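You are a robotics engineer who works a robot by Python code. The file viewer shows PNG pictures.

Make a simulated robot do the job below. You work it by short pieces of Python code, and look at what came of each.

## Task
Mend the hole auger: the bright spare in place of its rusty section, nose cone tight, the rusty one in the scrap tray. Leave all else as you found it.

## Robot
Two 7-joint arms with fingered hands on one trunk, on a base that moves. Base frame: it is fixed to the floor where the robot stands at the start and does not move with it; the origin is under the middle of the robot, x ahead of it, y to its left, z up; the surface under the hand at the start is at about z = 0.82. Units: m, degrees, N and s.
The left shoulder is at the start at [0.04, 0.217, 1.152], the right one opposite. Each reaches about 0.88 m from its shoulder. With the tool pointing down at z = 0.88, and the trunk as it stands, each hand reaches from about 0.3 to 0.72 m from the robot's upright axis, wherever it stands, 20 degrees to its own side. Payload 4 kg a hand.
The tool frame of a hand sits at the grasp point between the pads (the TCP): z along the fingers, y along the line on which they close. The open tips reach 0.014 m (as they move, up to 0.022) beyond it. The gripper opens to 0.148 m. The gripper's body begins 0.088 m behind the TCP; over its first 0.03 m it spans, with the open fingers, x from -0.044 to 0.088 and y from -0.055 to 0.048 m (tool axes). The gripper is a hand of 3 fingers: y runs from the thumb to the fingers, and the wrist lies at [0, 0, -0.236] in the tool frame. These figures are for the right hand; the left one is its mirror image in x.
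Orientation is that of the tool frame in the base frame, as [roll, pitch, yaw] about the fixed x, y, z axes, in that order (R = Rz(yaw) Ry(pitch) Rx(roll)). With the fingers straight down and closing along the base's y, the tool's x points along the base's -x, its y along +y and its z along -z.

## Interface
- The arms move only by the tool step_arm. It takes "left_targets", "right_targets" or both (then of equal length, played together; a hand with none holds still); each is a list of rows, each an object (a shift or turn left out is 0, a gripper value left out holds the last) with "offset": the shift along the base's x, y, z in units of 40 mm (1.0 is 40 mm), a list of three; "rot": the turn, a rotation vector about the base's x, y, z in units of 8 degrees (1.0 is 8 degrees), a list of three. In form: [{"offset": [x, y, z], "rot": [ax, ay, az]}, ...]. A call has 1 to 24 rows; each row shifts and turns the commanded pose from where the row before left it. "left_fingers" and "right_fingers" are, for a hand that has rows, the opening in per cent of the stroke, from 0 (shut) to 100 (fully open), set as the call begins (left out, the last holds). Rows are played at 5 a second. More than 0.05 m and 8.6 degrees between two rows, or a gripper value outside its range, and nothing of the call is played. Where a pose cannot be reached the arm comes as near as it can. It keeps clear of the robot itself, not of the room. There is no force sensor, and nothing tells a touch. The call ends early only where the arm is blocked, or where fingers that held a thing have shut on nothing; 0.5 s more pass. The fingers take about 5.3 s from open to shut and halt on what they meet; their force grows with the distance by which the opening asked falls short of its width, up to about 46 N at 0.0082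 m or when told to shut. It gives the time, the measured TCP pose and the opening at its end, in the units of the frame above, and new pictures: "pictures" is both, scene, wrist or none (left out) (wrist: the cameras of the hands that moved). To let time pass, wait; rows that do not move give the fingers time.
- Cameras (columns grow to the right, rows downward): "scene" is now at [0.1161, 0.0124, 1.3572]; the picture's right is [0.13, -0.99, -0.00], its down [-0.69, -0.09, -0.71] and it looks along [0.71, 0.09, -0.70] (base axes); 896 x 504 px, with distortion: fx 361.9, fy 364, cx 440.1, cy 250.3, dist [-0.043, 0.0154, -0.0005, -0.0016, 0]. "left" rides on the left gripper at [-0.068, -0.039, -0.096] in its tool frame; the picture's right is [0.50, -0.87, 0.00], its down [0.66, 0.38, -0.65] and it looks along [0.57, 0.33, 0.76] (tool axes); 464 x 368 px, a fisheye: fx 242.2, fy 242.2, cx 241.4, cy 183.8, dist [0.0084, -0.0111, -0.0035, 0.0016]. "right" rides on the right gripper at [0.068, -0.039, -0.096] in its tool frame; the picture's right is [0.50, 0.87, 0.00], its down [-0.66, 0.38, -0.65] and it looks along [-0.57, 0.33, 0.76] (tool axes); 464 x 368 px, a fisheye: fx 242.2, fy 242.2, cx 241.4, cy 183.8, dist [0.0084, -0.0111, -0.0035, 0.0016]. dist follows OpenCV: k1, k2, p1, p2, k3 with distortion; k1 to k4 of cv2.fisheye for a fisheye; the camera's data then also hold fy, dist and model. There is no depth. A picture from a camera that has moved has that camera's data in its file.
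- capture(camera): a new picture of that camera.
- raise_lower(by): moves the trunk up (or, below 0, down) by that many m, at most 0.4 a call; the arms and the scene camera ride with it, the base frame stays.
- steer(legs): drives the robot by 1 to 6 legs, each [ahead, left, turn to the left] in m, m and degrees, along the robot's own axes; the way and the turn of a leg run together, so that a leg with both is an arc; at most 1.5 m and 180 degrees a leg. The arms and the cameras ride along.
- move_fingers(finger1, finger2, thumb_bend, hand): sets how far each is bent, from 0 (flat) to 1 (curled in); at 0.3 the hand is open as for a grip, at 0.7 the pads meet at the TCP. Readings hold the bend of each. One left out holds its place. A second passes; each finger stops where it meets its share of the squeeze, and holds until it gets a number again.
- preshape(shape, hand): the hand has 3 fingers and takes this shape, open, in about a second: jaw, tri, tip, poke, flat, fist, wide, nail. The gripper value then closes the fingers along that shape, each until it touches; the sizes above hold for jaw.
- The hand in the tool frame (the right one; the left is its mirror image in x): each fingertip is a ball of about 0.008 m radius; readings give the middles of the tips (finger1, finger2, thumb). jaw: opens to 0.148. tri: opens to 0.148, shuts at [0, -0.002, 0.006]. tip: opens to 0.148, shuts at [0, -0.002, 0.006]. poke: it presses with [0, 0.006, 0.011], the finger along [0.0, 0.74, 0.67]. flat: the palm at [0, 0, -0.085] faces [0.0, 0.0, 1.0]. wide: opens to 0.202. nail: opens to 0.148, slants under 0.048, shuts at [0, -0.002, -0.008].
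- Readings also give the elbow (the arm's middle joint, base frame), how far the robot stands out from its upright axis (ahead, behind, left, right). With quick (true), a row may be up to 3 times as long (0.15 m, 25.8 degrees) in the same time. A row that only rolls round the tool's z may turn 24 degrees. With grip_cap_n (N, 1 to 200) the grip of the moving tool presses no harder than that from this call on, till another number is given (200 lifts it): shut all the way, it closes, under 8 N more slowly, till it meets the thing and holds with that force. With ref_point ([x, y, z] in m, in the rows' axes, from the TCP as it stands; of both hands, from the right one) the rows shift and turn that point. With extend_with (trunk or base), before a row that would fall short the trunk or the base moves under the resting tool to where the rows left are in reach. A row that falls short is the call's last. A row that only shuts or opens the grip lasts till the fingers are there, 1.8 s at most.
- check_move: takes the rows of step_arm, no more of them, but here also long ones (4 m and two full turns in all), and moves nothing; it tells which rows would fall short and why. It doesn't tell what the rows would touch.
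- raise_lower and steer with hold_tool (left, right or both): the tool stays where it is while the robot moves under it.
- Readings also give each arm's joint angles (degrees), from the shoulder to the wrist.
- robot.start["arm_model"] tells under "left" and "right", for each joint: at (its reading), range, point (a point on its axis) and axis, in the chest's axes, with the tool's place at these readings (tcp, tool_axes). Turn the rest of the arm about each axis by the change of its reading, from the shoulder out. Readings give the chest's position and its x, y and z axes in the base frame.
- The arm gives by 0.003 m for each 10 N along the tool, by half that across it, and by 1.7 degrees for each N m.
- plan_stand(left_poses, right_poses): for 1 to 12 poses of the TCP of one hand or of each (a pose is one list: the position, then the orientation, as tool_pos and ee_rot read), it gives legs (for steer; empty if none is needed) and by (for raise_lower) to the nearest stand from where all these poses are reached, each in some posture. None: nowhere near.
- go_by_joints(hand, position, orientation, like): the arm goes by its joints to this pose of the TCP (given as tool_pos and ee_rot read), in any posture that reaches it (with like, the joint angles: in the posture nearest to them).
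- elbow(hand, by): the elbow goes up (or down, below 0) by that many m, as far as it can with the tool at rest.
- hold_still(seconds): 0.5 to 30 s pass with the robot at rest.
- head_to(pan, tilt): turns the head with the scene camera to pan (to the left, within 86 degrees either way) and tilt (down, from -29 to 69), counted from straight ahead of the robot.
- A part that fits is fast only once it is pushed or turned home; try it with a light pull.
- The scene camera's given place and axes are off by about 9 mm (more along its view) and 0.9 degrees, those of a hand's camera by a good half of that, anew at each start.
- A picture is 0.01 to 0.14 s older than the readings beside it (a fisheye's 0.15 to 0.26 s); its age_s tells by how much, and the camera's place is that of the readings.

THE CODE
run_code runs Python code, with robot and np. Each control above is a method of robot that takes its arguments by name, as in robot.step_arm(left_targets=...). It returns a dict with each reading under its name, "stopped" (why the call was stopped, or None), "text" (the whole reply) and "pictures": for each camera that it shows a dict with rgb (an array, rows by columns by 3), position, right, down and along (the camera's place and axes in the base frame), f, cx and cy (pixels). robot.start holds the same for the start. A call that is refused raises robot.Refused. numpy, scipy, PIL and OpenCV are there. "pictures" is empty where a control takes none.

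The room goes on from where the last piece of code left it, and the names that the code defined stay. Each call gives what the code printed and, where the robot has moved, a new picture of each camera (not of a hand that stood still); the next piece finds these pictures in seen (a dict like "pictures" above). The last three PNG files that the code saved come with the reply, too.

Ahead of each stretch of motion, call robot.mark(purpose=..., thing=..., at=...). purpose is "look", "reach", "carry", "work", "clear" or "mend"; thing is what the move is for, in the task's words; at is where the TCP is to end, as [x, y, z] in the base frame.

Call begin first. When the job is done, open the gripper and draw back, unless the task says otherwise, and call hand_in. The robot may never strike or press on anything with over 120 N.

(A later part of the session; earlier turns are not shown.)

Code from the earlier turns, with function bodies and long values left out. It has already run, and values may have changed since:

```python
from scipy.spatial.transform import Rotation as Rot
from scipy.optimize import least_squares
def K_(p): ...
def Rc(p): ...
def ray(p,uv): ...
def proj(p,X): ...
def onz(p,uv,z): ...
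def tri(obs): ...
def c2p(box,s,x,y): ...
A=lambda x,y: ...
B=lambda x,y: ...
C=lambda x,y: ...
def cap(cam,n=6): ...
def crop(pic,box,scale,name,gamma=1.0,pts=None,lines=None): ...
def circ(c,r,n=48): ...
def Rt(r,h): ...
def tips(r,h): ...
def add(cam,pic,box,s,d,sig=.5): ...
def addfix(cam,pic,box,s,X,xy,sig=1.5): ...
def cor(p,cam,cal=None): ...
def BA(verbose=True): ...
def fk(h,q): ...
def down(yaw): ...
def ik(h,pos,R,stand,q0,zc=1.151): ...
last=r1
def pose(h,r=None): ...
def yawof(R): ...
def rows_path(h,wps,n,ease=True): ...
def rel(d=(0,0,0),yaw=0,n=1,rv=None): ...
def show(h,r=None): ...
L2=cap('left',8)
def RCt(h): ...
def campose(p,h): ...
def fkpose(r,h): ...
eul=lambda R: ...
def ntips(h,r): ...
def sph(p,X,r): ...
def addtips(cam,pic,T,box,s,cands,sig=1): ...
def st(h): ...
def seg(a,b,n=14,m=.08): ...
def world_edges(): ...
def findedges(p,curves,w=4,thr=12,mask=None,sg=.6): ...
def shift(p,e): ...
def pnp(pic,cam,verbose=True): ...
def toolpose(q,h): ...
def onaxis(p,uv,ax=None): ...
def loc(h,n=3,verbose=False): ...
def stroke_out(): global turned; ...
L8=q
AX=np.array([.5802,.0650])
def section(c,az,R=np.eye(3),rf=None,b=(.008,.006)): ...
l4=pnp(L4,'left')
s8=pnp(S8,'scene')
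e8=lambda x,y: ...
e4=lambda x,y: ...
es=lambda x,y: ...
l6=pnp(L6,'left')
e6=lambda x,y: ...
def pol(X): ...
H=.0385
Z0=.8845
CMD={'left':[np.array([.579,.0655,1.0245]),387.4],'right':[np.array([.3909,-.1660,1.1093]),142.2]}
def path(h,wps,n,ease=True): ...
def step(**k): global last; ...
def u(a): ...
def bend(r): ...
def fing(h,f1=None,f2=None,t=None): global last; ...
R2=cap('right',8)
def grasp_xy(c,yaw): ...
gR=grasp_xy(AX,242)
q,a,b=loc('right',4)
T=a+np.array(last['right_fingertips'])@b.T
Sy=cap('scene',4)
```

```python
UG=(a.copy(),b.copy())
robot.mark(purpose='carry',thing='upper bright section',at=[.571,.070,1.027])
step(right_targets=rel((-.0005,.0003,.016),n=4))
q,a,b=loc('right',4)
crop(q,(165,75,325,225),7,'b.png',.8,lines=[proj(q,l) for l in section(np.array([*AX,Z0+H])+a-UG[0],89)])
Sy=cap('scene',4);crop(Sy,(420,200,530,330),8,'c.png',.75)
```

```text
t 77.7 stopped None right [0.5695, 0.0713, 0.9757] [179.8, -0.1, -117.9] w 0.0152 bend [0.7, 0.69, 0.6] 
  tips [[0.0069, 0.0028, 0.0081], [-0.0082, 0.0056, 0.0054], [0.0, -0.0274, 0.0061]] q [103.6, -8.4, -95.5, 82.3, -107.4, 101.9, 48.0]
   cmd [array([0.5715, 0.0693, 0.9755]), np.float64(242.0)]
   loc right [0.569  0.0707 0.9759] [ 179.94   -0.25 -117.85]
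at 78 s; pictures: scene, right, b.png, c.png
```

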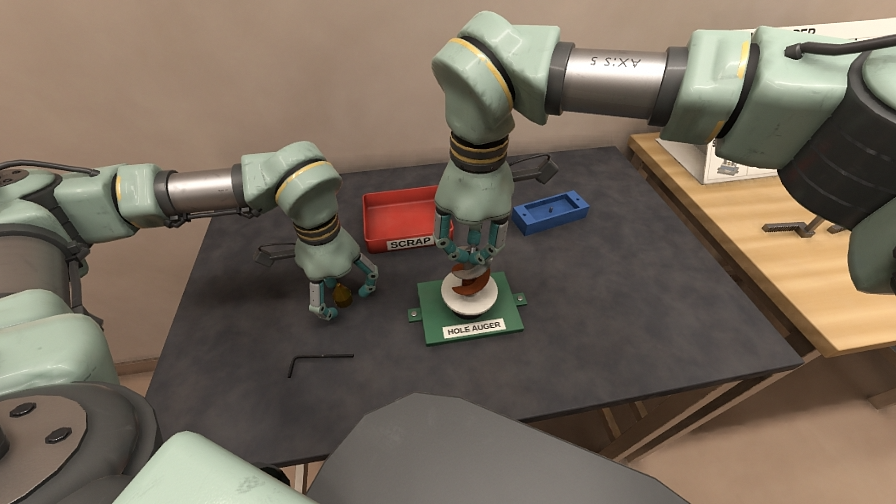

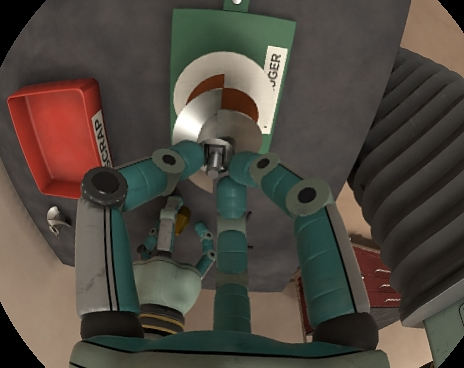

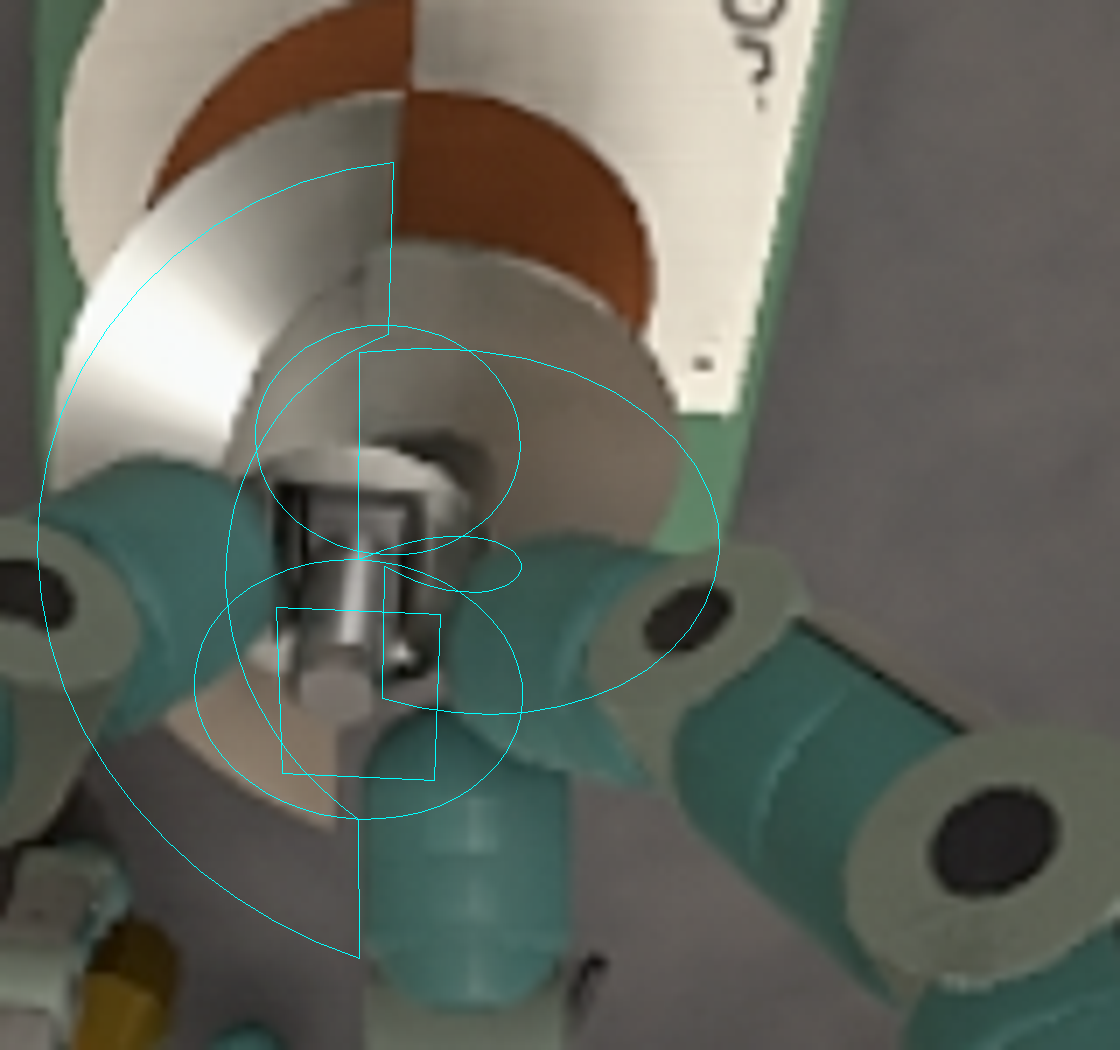

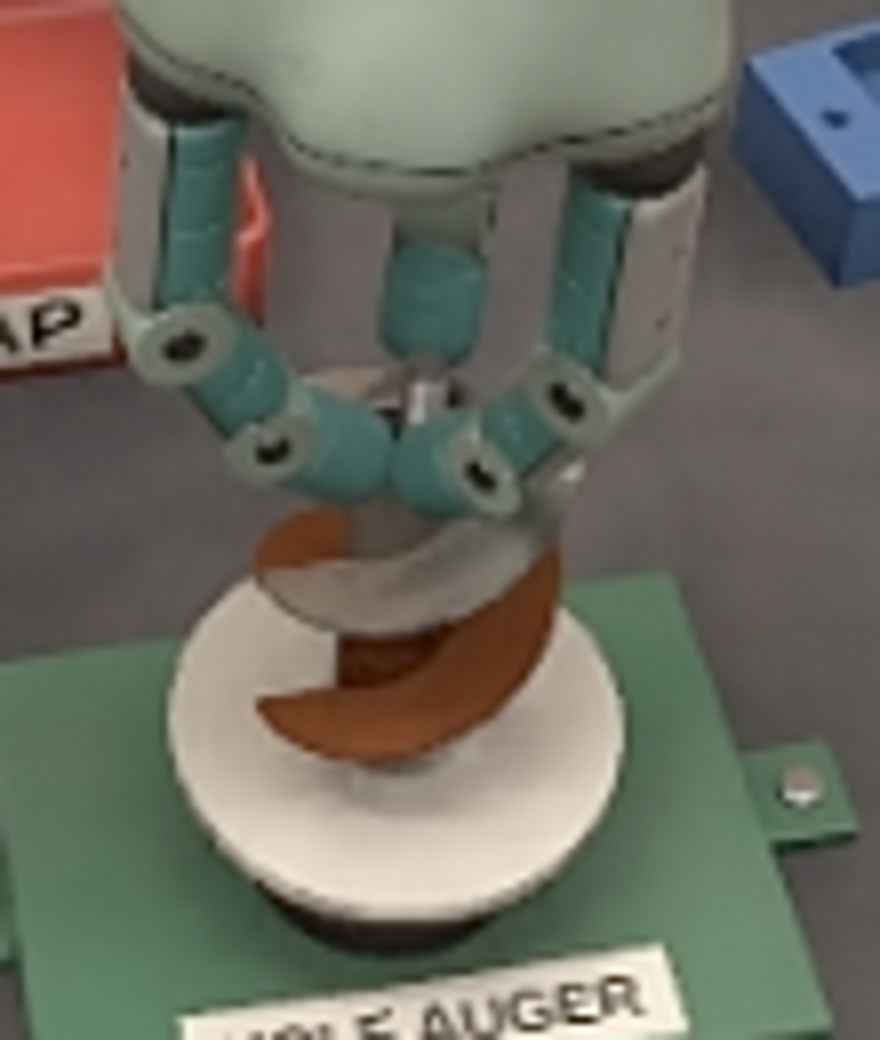

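```python
q,a,b=loc('right',4)
crop(q,(165,75,325,225),6,'a.png',.8,lines=[proj(q,l) for l in section(np.array([*AX,Z0+H]),89)])
l2=pnp(L2,'left');crop(L2,(190,60,290,160),9,'b.png',.8,lines=[proj(l2,l) for l in section(np.array([*AX,Z0+H]),85.1)[2:4]])
Lc=cap('left',8);crop(Lc,(120,270,250,368),8,'c.png',.6)
```

```text
loc right [0.569  0.0707 0.976 ] [ 179.94   -0.25 -117.85]
pnp 120 med 0.2 [-0.3 -0.5  0.5] [-0.   -0.05 -0.04]
at 78 s; pictures: a.png, b.png, c.png
```

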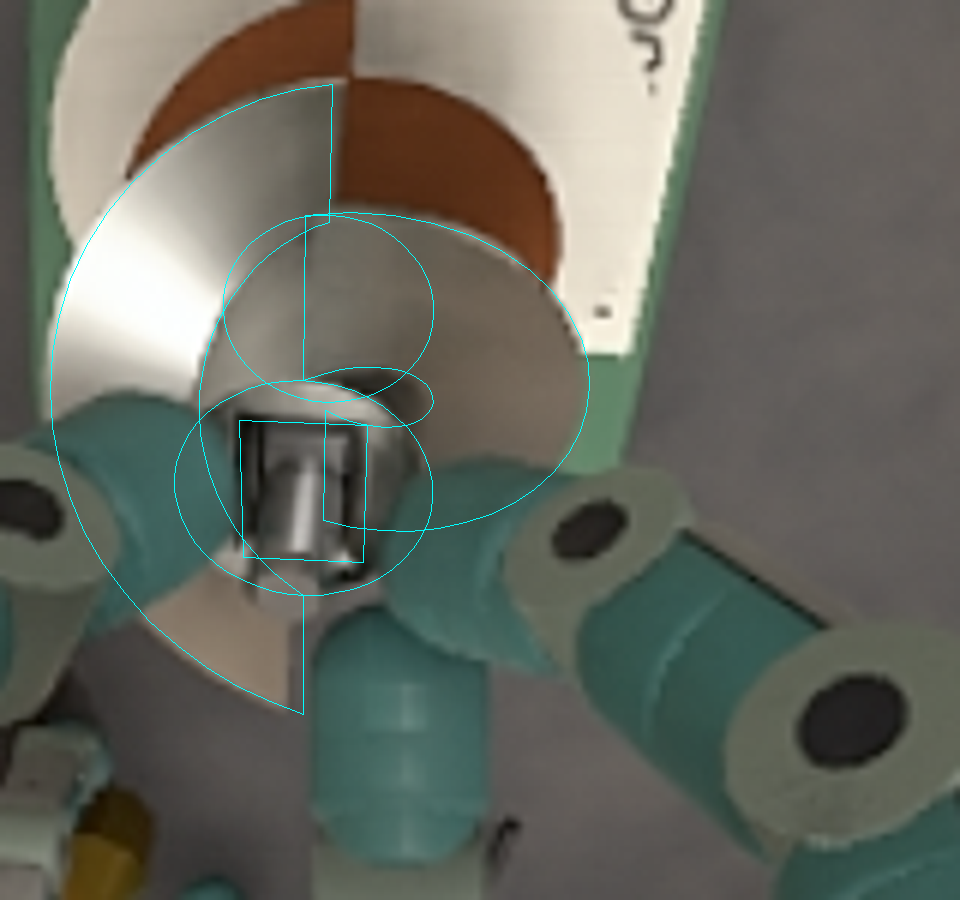

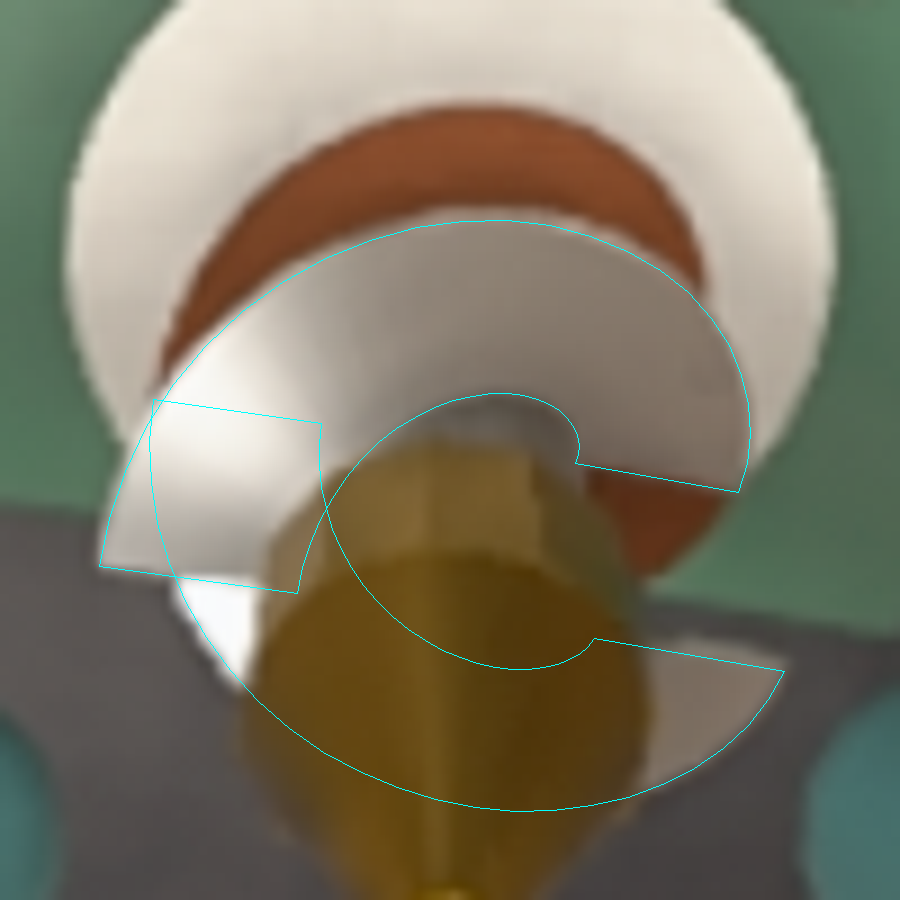

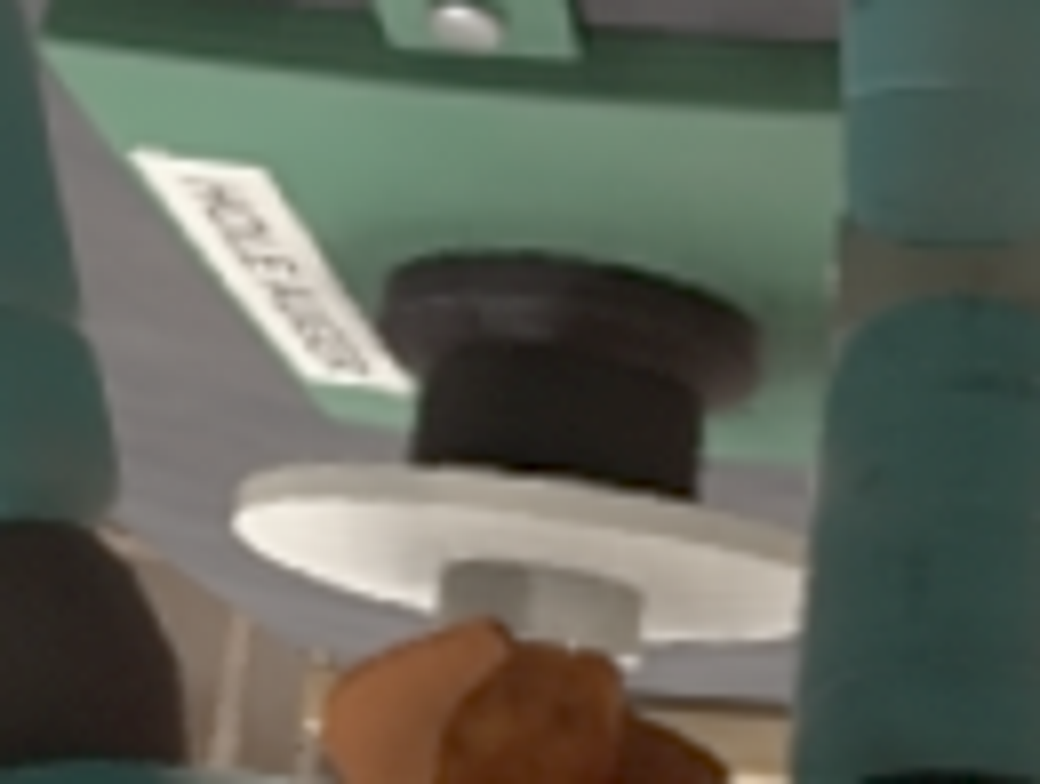

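```python
def grasp_xy(c,yaw,cc=.009): return np.array(c)-cc*u(yaw+90)
gR=grasp_xy(AX,245);print(gR)
robot.mark(purpose='mend',thing='upper bright section',at=[float(gR[0]),float(gR[1]),.961])
PRE=np.array([.018,.018,.034])
fing('right',*PRE)
step(right_targets=path('right',[(.3,(gR[0]+.0025,gR[1]-.0016,.973),245),(1,(gR[0]+.0025,gR[1]-.0016,.960),245)],5)+rel(n=1),grip_cap_n=40)
q,a,b=loc('right',4);T=a+np.array(last['right_fingertips'])@b.T;print([pol(x) for x in T])
crop(q,(165,75,325,225),6,'a.png',.8,lines=[proj(q,l) for l in section(np.array([*AX,Z0+H]),91.5)])
```

```text
[0.572  0.0688]
t 78.6 stopped None right [0.569, 0.0704, 0.9765] [179.9, -0.1, -117.9] w 0.0327 bend [0.64, 0.64, 0.55] 
  tips [[0.0162, 0.009, 0.0056], [-0.0168, 0.0092, 0.0063], [-0.0003, -0.0361, 0.0057]] q [103.6, -8.4, -95.5, 82.5, -107.5, 101.8, 48.1]
t 80.4 stopped None right [0.572, 0.0678, 0.963] [179.8, -0.2, -114.8] w 0.0331 bend [0.65, 0.64, 0.55] 
  tips [[0.016, 0.0099, 0.0047], [-0.0168, 0.0092, 0.0063], [-0.0003, -0.0361, 0.0057]] q [102.4, -8.7, -96.7, 81.4, -107.6, 100.7, 44.7]
   cmd [array([0.5745, 0.0672, 0.96  ]), np.float64(245.0)]
   loc right [0.5724 0.0692 0.9617] [ 179.98   -0.65 -114.75]
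[array([  24.3, -165.2,  957.2]), array([ 25. , 111.5, 955.2]), array([ 27.3, -23.1, 956. ])]
at 80 s; pictures: scene, right, a.png
```

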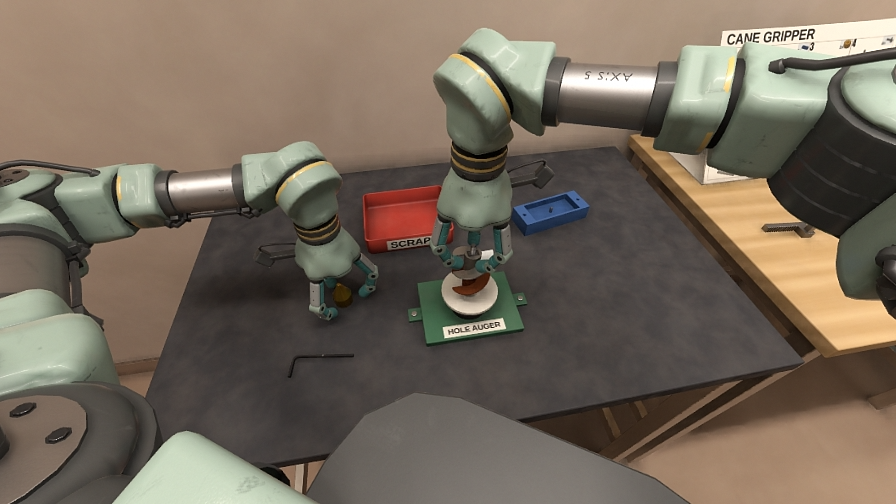

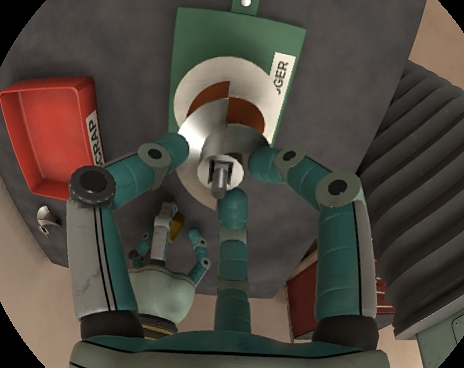

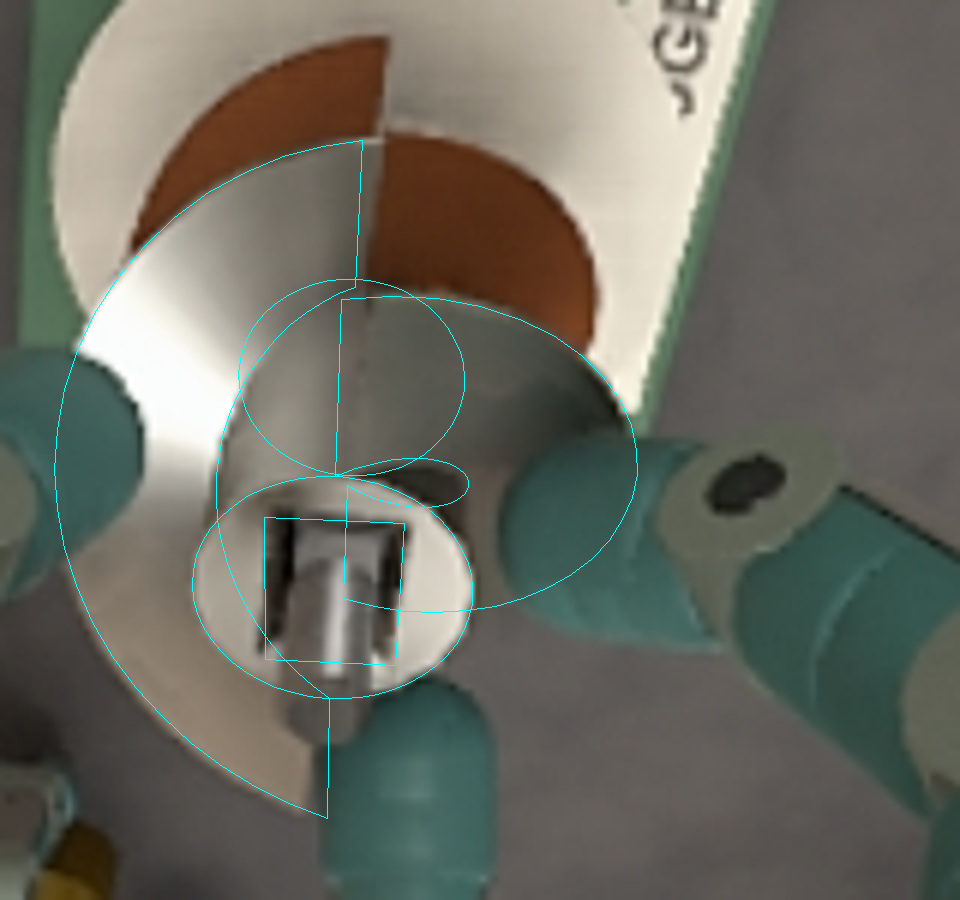

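```python
d=grasp_xy(AX,241)-grasp_xy(AX,245)
step(right_targets=rel((d[0],d[1],0),yaw=-4,n=1))
fing('right',.006,.006,.020)
q,a,b=loc('right',4);T=a+np.array(last['right_fingertips'])@b.T;print([pol(x) for x in T])
crop(q,(165,75,325,225),6,'a.png',.8,lines=[proj(q,l) for l in section(np.array([*AX,Z0+H]),86.5)])
last=robot.hold_still(seconds=.6);show('right')
q,a,b=loc('right',4);T=a+np.array(last['right_fingertips'])@b.T;print([pol(x) for x in T])
crop(q,(165,75,325,225),6,'b.png',.8,lines=[proj(q,l) for l in section(np.array([*AX,Z0+H]),86.5)])
Sy=cap('scene',4);crop(Sy,(420,200,530,330),8,'c.png',.75)
```

```text
t 81.2 stopped None right [0.5737, 0.0701, 0.9636] [-179.8, -0.3, -118.7] w 0.0346 bend [0.63, 0.64, 0.55] 
  tips [[0.0187, 0.0101, 0.0047], [-0.0165, 0.0099, 0.0063], [-0.0003, -0.0361, 0.0057]] q [102.3, -8.9, -96.5, 81.5, -108.2, 100.9, 48.8]
   cmd [array([0.5748, 0.0678, 0.96  ]), np.float64(241.0)]
t 82.5 stopped None right [0.5762, 0.0685, 0.9617] [-179.8, -0.1, -118.6] w 0.0202 bend [0.66, 0.69, 0.62] 
  tips [[0.0096, 0.0098, 0.0074], [-0.0071, 0.0074, 0.0077], [0.0, -0.0234, 0.006]] q [102.2, -8.8, -96.5, 81.7, -108.3, 100.6, 49.1]
   loc right [0.5755 0.0701 0.9614] [-179.47   -0.58 -118.61]
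[array([ 18. , 176.1, 954. ]), array([ 16.7, 117.9, 953.6]), array([ 17. , -21.5, 955.6])]
t 83.1 stopped None right [0.5761, 0.0685, 0.9616] [-179.9, -0.1, -118.7] w 0.0202 bend [0.66, 0.69, 0.62] 
  tips [[0.0096, 0.0098, 0.0074], [-0.0068, 0.0074, 0.0061], [0.0, -0.0234, 0.006]] q [102.1, -8.7, -96.5, 81.6, -108.3, 100.6, 49.0]
   loc right [0.5752 0.0701 0.9608] [-179.64   -0.44 -118.64]
[array([ 18.3, 175.9, 953.4]), array([ 16.7, 119.6, 954.6]), array([ 16.7, -21.7, 955. ])]
at 83 s; pictures: scene, right, a.png, b.png, c.png
```

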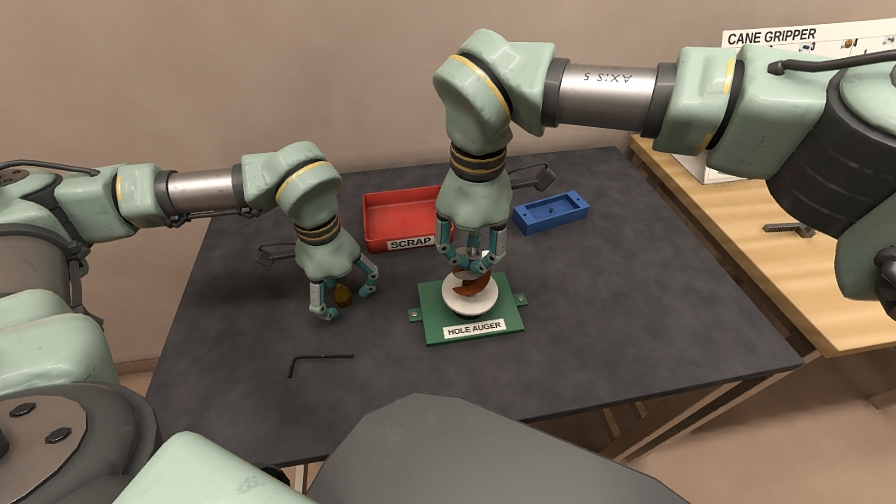

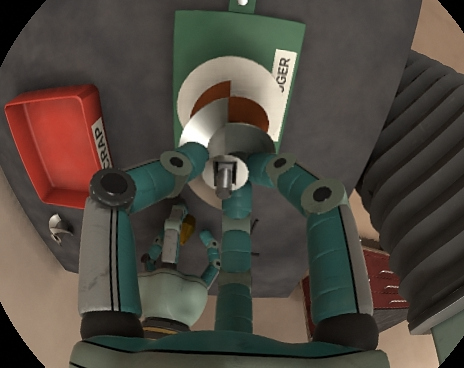

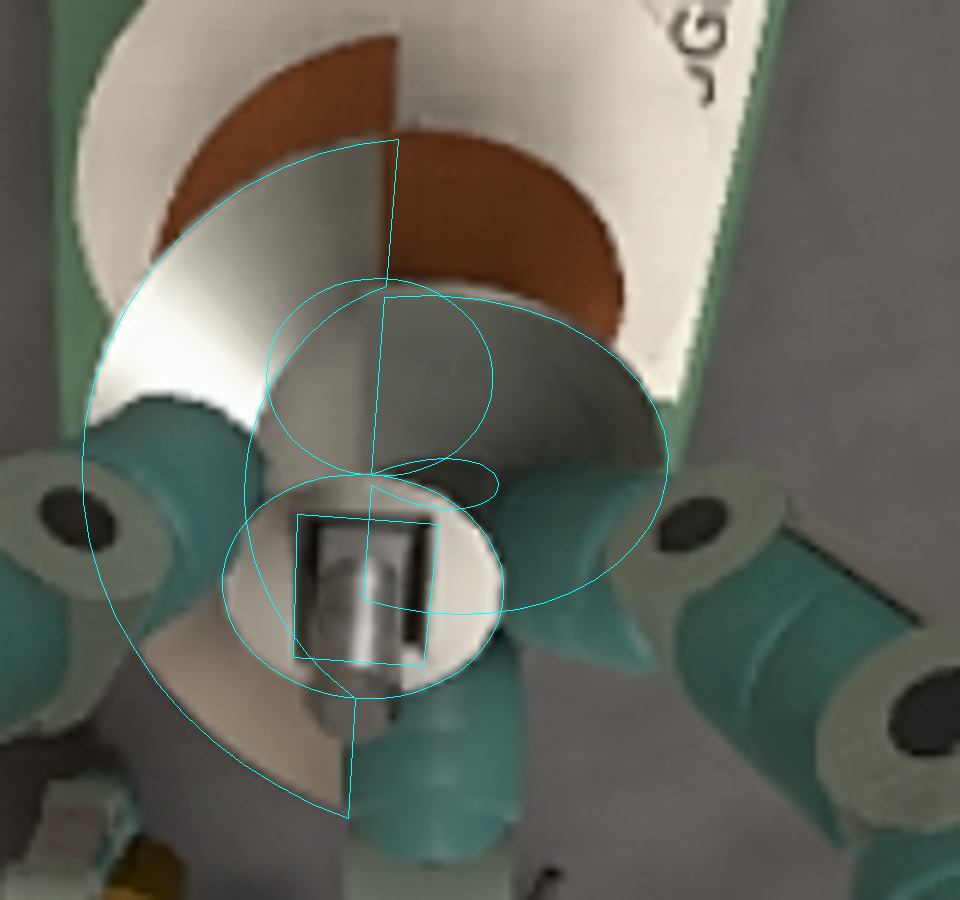

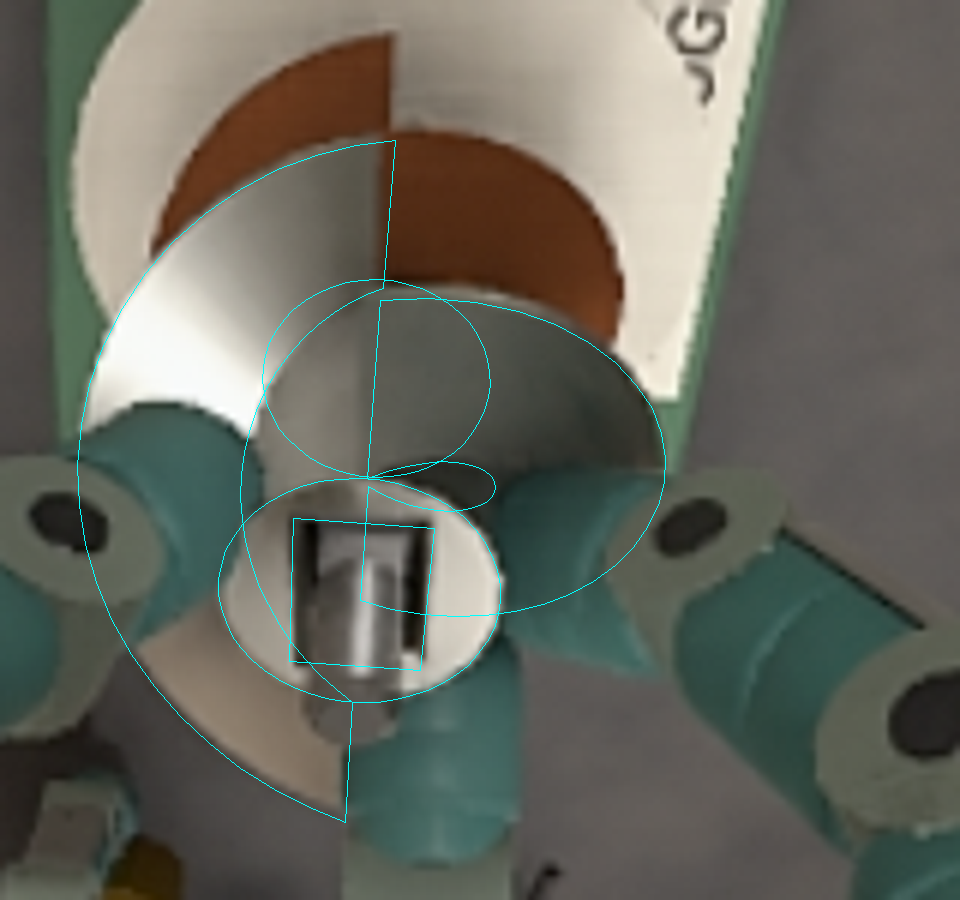

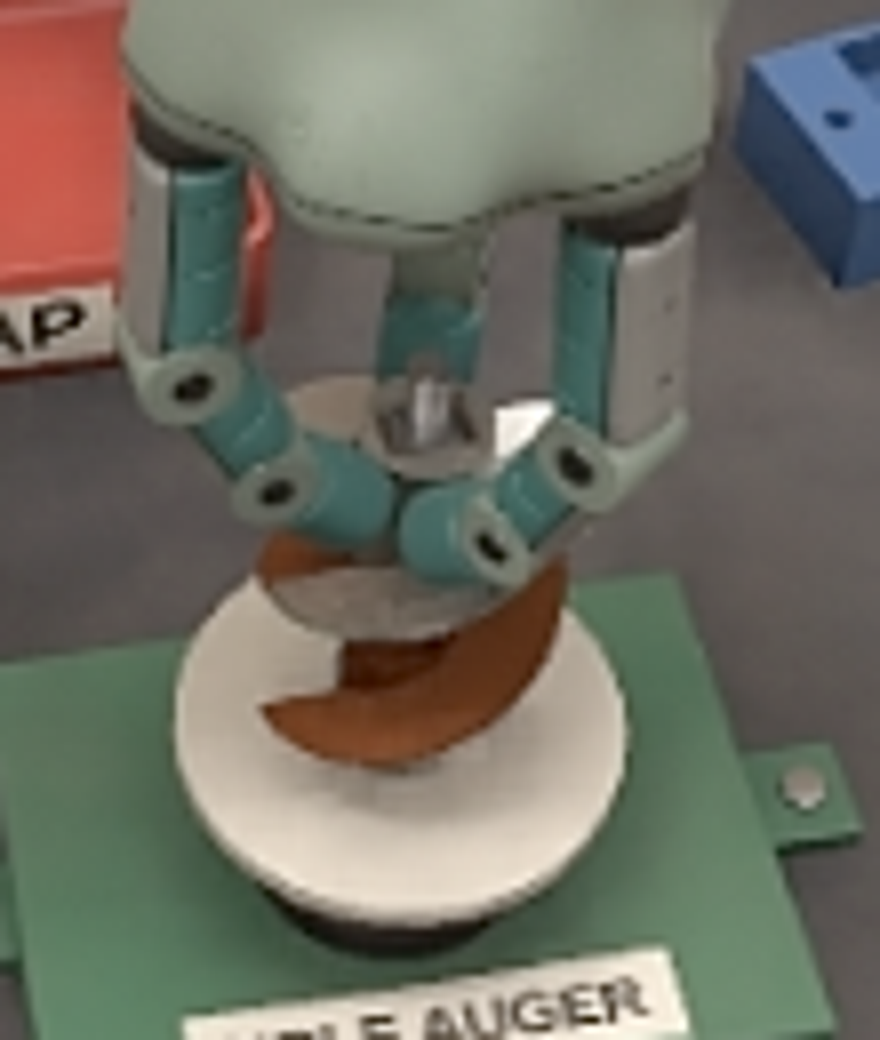

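```python
UG=(a.copy(),b.copy())
robot.mark(purpose='carry',thing='upper bright section',at=[.575,.070,1.027])
step(right_targets=rel((.002,.0006,.001),n=1)+rel((0,0,.005),n=2)+rel(n=1))
q,a,b=loc('right',4);T=a+np.array(last['right_fingertips'])@b.T;print([pol(x) for x in T])
crop(q,(165,75,325,225),6,'b.png',.8,lines=[proj(q,l) for l in section(np.array([*AX,Z0+H]),89)])
Sy=cap('scene',4);crop(Sy,(420,200,530,330),8,'c.png',.75)
```

```text
t 84.1 stopped None right [0.576, 0.0696, 0.964] [179.8, -0.1, -118.9] w 0.0201 bend [0.66, 0.69, 0.62] 
  tips [[0.0114, 0.0107, 0.008], [-0.0068, 0.0074, 0.0061], [0.0, -0.0234, 0.006]] q [102.4, -9.0, -96.4, 81.1, -107.9, 100.9, 48.6]
   cmd [array([0.5768, 0.0684, 0.966 ]), np.float64(241.0)]
   loc right [0.5763 0.0704 0.9623] [ 179.93   -0.57 -118.79]
[array([ 18.9, 178.4, 954.4]), array([ 16.5, 115.7, 956.1]), array([ 17.6, -19.6, 956.3])]
at 84 s; pictures: scene, b.png, c.png
```

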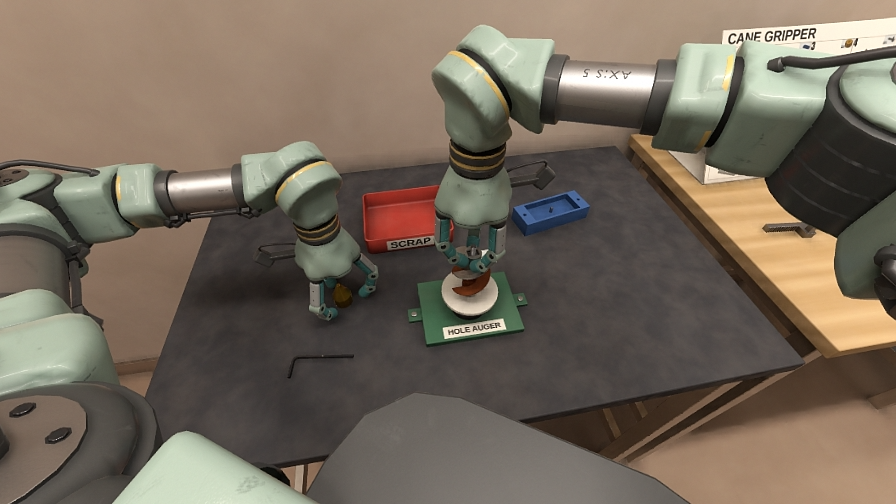

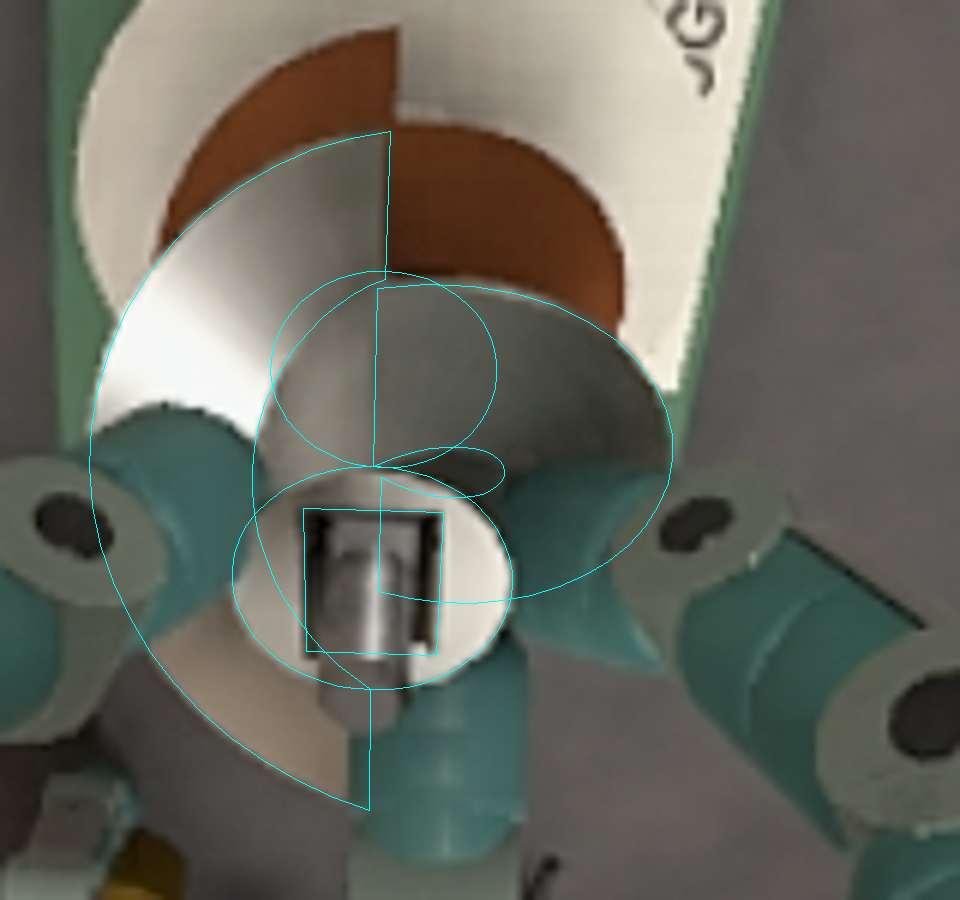

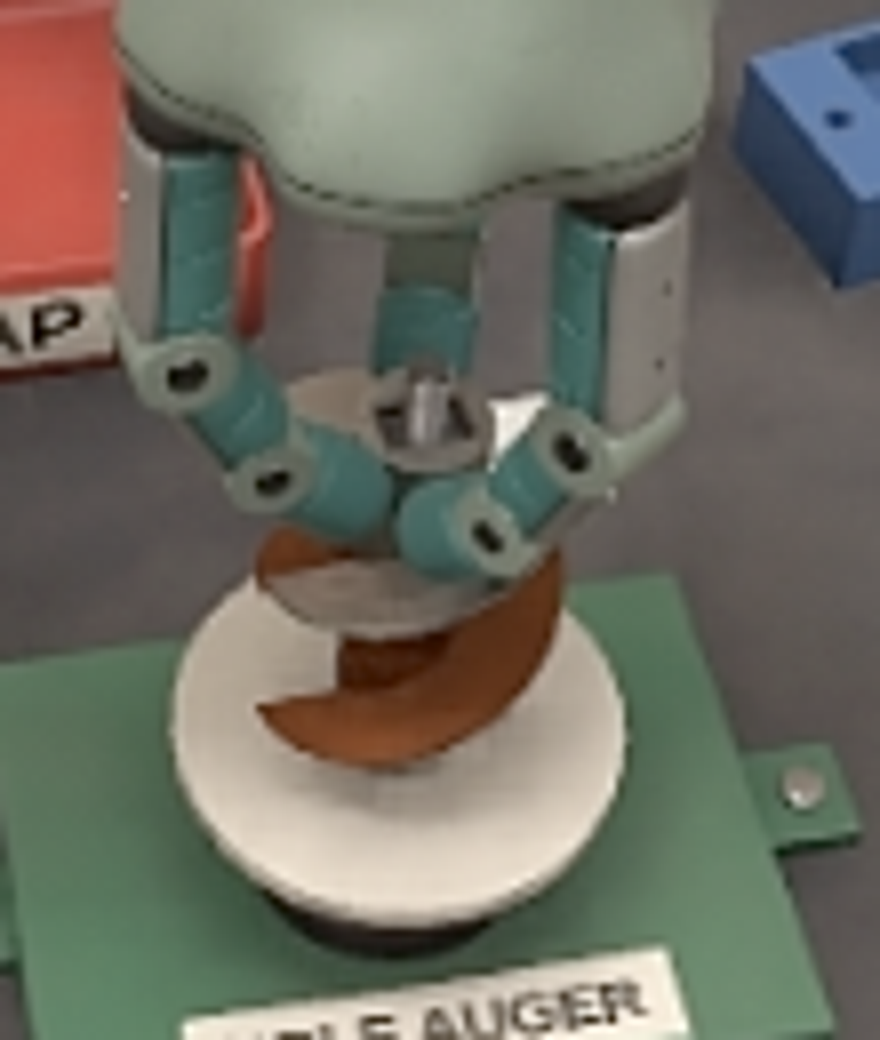

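```python
def about(h,c,dy):
    p=CMD[h][0][:2]-np.array(c); R2=Rot.from_euler('z',dy,degrees=True).as_matrix()[:2,:2]; return R2@p-p
d=about('right',AX,-4)
step(right_targets=rel((d[0],d[1],.002),yaw=-4,n=2)+rel(n=1))
q,a,b=loc('right',4);T=a+np.array(last['right_fingertips'])@b.T;print([pol(x) for x in T])
crop(q,(165,75,325,225),6,'b.png',.8,lines=[proj(q,l) for l in section(np.array([*AX,Z0+H]),85.1)])
Sy=cap('scene',4);crop(Sy,(420,200,530,330),8,'c.png',.75)
```

```text
t 84.9 stopped None right [0.577, 0.0694, 0.9665] [-179.9, 0.0, -123.0] w 0.0201 bend [0.65, 0.69, 0.62] 
  tips [[0.0114, 0.0107, 0.008], [-0.0069, 0.0077, 0.0062], [0.0003, -0.0219, 0.0062]] q [102.5, -8.9, -96.0, 81.2, -108.2, 101.3, 52.7]
   cmd [array([0.5771, 0.0686, 0.968 ]), np.float64(237.0)]
   loc right [0.5757 0.0696 0.9656] [-179.99   -0.06 -122.11]
[array([ 19.7, 178. , 957.6]), array([ 16.3, 116.8, 959.4]), array([ 15.7, -27.6, 959.4])]
at 85 s; pictures: scene, right, b.png, c.png
```

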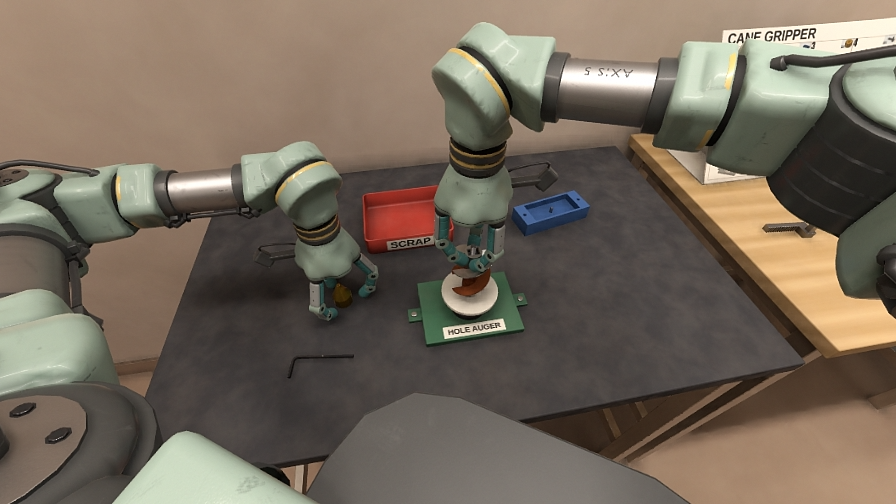

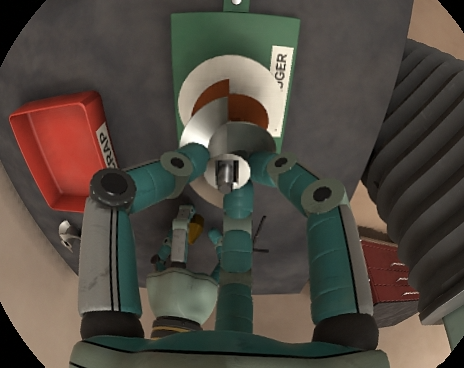

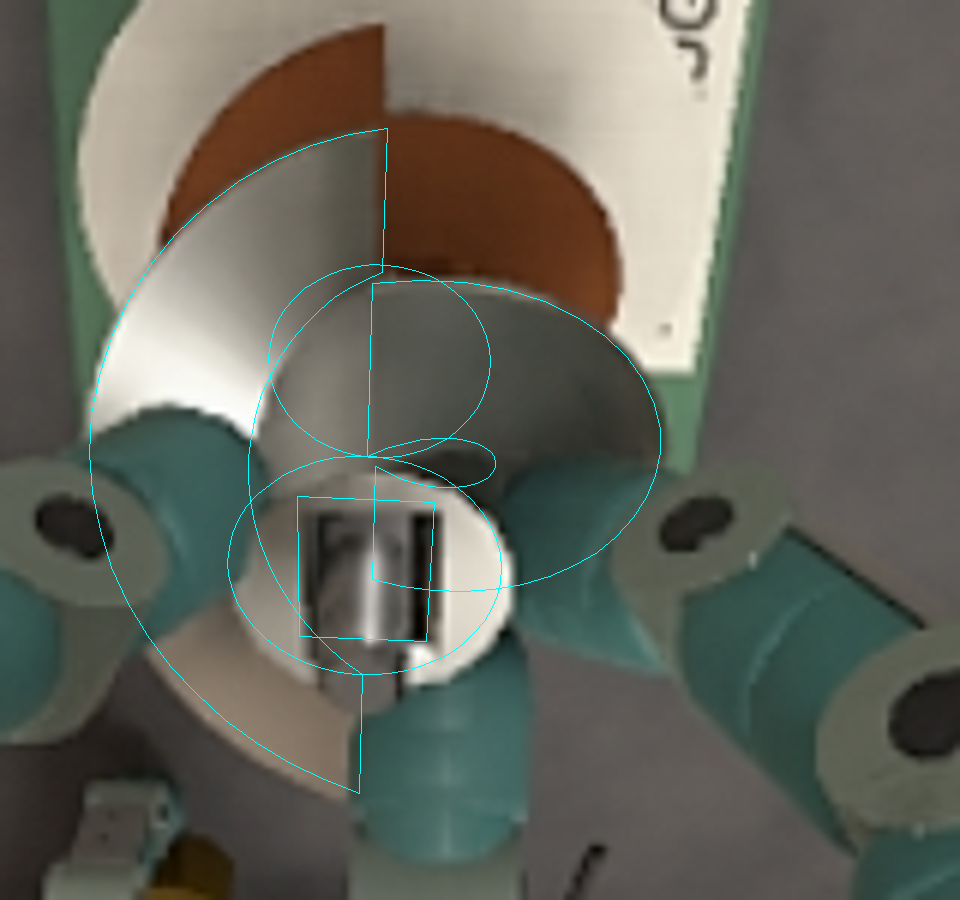

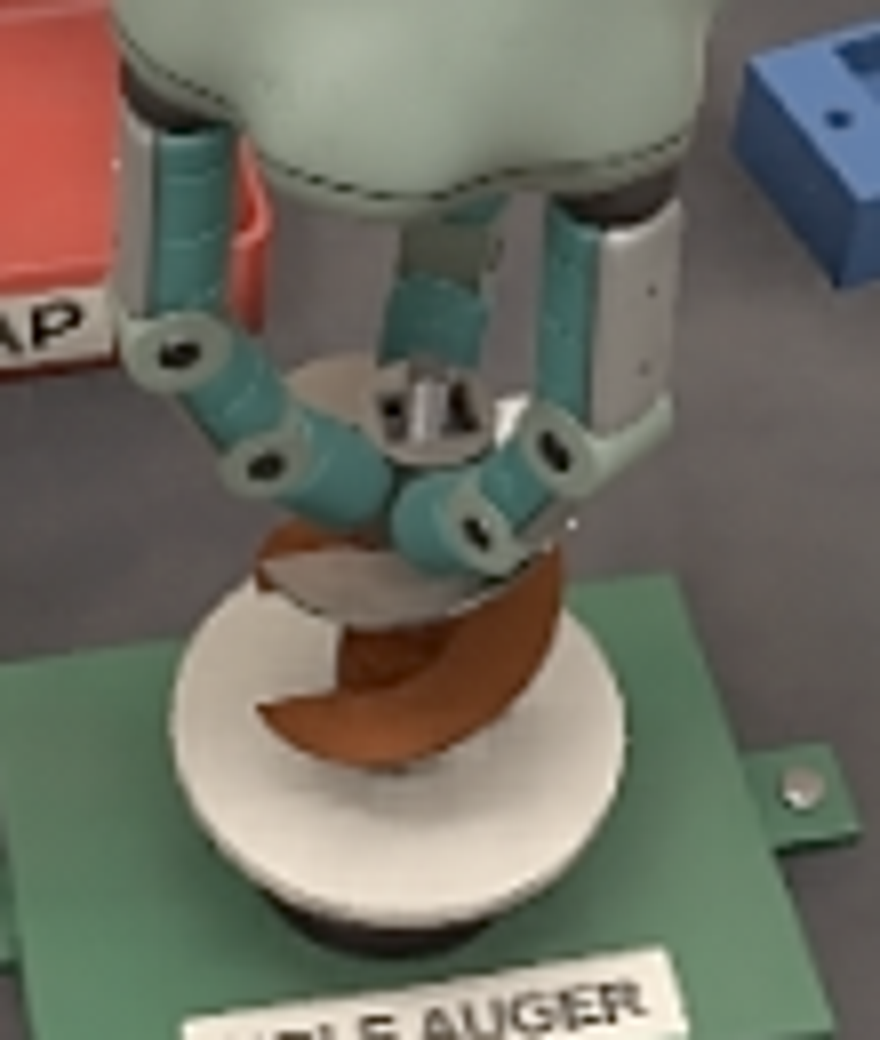

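```python
PRM=dict(H=.0385,RH=.0125,RF=.029,T=.002,bx=.0086,by=.00615)
def smodel(P_=None):
    P_=P_ or PRM;H_,rh,rf,T_,bx,by=[P_[k] for k in('H','RH','RF','T','bx','by')]
    C_=[];K=[];tr=[]
    C_.append(circ((0,0,H_),rh,36));K.append('hub')
    cs=np.array([[bx,by,H_],[-bx,by,H_],[-bx,-by,H_],[bx,-by,H_],[bx,by,H_]]);s=np.linspace(.2,.8,5)[:,None]
    for i in range(4): C_.append(cs[i]*(1-s)+cs[i+1]*s);K.append('bore')
    for a0 in(0,180):
        hx=lambda t,r,dz:np.c_[r*np.cos(np.radians(a0+180*t)),r*np.sin(np.radians(a0+180*t)),(H_-T_)*t+dz]
        t=np.linspace(.02,.98,30);C_+=[hx(t,rf,T_),hx(t,rf,0)];K+=['top','bot']
        r=np.linspace(rh+.002,rf-.0015,7)
        C_+=[hx(np.zeros(7),r,T_),hx(np.zeros(7),r,0),hx(np.ones(7),r,T_),hx(np.ones(7),r,0)];K+=['e0t','e0b','e1t','e1b']
        t=np.linspace(0,1,19);o=hx(t,rf-.0004,T_/2);n=hx(t,rh,T_/2)
        for i in range(18): tr+=[[o[i],o[i+1],n[i]],[n[i],o[i+1],n[i+1]]]
    c0=circ((0,0,0),rh-.0003,20);c1=circ((0,0,H_-.0003),rh-.0003,20)
    for i in range(20): tr+=[[c0[i],c0[i+1],c1[i]],[c1[i],c0[i+1],c1[i+1]],[c1[i],c1[i+1],[0,0,H_-.0003]]]
    return C_,K,np.array(tr)
def hidden(X,cam,tr):
    d=cam-X;e1=tr[:,1]-tr[:,0];e2=tr[:,2]-tr[:,0]
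    pv=np.cross(d[:,None],e2[None]);det=(pv*e1).sum(2);det[np.abs(det)<1e-14]=1e-14;tv=X[:,None]-tr[None,:,0]
    U=(tv*pv).sum(2)/det;qv=np.cross(tv,e1[None]);V=(qv*d[:,None]).sum(2)/det;t=(qv*e2).sum(2)/det*np.linalg.norm(d,axis=1)[:,None]
    return ((U>=0)&(V>=0)&(U+V<=1)&(t>.003)).any(1)
def vis(q,c,R,P_=None):
    C_,K,tr=smodel(P_);cam=R.T@(q['position']-c);V=[]
    for cv,k in zip(C_,K):
        v=~hidden(cv,cam,tr);d=cam-cv
        if k in('top','bot'): fr=(d[:,:2]*cv[:,:2]).sum(1)>0; v&=fr if k=='bot' else ~fr
        if k[0]=='e':
            fr=(d[:,0]*-cv[:,1]+d[:,1]*cv[:,0])*(1 if k[1]=='1' else -1)>0; v&=fr if k[2]=='b' else ~fr
        V.append(v)
    return V
def RS(x): return Rot.from_rotvec(np.radians([x[3],x[4],0])).as_matrix()@Rot.from_euler('z',x[5],degrees=True).as_matrix()
def fitsec(qs,x0,ws=(4,3,2,2),sig=(.003,.003,.003,4,4,6),thr=9):
    x0=np.array(x0,float);x=x0.copy();C_,K,_=smodel()
    for w in ws:
        D=[]
        for q in qs:
            R=RS(x);V=vis(q,x[:3],R);ww=w if q['model']=='fisheye' else max(1.5,w*.5)
            E=findedges(q,[c@R.T+x[:3] for c in C_],ww,thr,mask=lambda ci,i,a,b:V[ci][i])
            if E: D.append((q,np.array([C_[a][b] for a,b,_,_ in E]),np.array([e[2] for e in E]),np.array([e[3] for e in E]),E))
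        f=lambda x:np.concatenate([((proj(q,X@RS(x).T+x[:3])-U)*N).sum(1)/.4 for q,X,U,N,_ in D]+[(x-x0)/np.array(sig)])
        s=least_squares(f,x,x_scale=[.001]*3+[2]*3,loss='cauchy',f_scale=1.3);x=s.x
    sd=np.sqrt(np.diag(np.linalg.inv(s.jac.T@s.jac)));top=x[:3]+RS(x)[:,2]*PRM['H']
    print('   sec bottom',x[:3],'top',top,'rx,ry,az',np.round(x[3:],1),'n',[len(d[1]) for d in D],'med',np.round(np.median(np.abs(s.fun))*.4,2),'sd',np.round(sd*([1000]*3+[1]*3),2))
    fitsec.D=D
    return x
def drawsec(q,x,name,m=1.25,px=900,g=.8,extra=None):
    R=RS(x);C_,K,_=smodel();V=vis(q,x[:3],R);P_=np.concatenate([c[v] for c,v in zip(C_,V)])@R.T+x[:3];uv=proj(q,P_)
    c=(uv.max(0)+uv.min(0))/2;r=int(np.ptp(uv,axis=0).max()/2*m)+3;box=(int(c[0])-r,int(c[1])-r,int(c[0])+r,int(c[1])+r)
    crop(q,box,max(1,round(px/(2*r))),name,g,pts=uv,lines=None if extra is None else [proj(q,e) for e in extra])
q2=pnp(R2,'right')
x=fitsec([q2,L8,s8,l4,l6],[*AX,Z0+H,0,0,89])
D=fitsec.D;ks=list(PRM);p0=np.array([PRM[k] for k in ks])
def f(v):
    C_,_,_=smodel(dict(zip(ks,v[6:])));return np.concatenate([((proj(q,np.array([C_[a][b] for a,b,_,_ in E])@RS(v).T+v[:3])-U)*N).sum(1)/.4 for q,X,U,N,E in D]+[(v[6:]-p0)/.001])
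s=least_squares(f,np.r_[x,p0],x_scale=[.001]*3+[2]*3+[.001]*6,loss='cauchy',f_scale=1.3);print(s.x[:6],dict(zip(ks,np.round(s.x[6:]*1000,2))))
PRM.update(zip(ks,s.x[6:]))
for qq in(q2,L8,s8): fitsec([qq],[*AX,Z0+H,0,0,89])
qs=pnp(Sy,'scene');x=fitsec([q,qs],[*AX,Z0+H+.003,0,-2,86]);drawsec(q,x,'a.png');drawsec(qs,x,'b.png');drawsec(q2,s.x[:6],'c.png')
```

```text
pnp 107 med 0.22 [ 0.6  1.3 -0.4] [ 0.07  0.03 -0.03]
   sec bottom [0.5804 0.0649 0.923 ] top [0.5802 0.0649 0.9615] rx,ry,az [ 0.1 -0.3 89.7] n [133, 120, 124, 49, 62] med 0.23 sd [0.07 0.09 0.07 0.14 0.12 0.13]
[ 0.5802  0.0649  0.9239 -0.0507  0.0167 89.8246] {'H': np.float64(37.51), 'RH': np.float64(12.56), 'RF': np.float64(29.0), 'T': np.float64(1.95), 'bx': np.float64(8.46), 'by': np.float64(6.04)}
   sec bottom [0.5802 0.0649 0.9235] top [0.5802 0.0651 0.961 ] rx,ry,az [-0.2  0.  89.5] n [133] med 0.16 sd [0.11 0.26 0.31 0.27 0.22 0.21]
   sec bottom [0.5798 0.0649 0.9245] top [0.5799 0.065  0.962 ] rx,ry,az [-0.1  0.2 89.7] n [121] med 0.17 sd [0.22 0.15 0.33 0.27 0.25 0.33]
   sec bottom [0.5801 0.0647 0.924 ] top [0.5801 0.0644 0.9615] rx,ry,az [ 0.4  0.  90.6] n [124] med 0.12 sd [1.04 0.53 1.18 0.74 0.41 0.82]
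pnp 128 med 0.25 [-1.1 -0.4 -0.5] [-0.02  0.02 -0.05]
   sec bottom [0.5802 0.0642 0.9278] top [0.5793 0.0642 0.9653] rx,ry,az [ 0.  -1.4 86.7] n [99, 98] med 0.31 sd [0.1  0.17 0.14 0.25 0.16 0.22]
at 85 s; pictures: a.png, b.png, c.png
```

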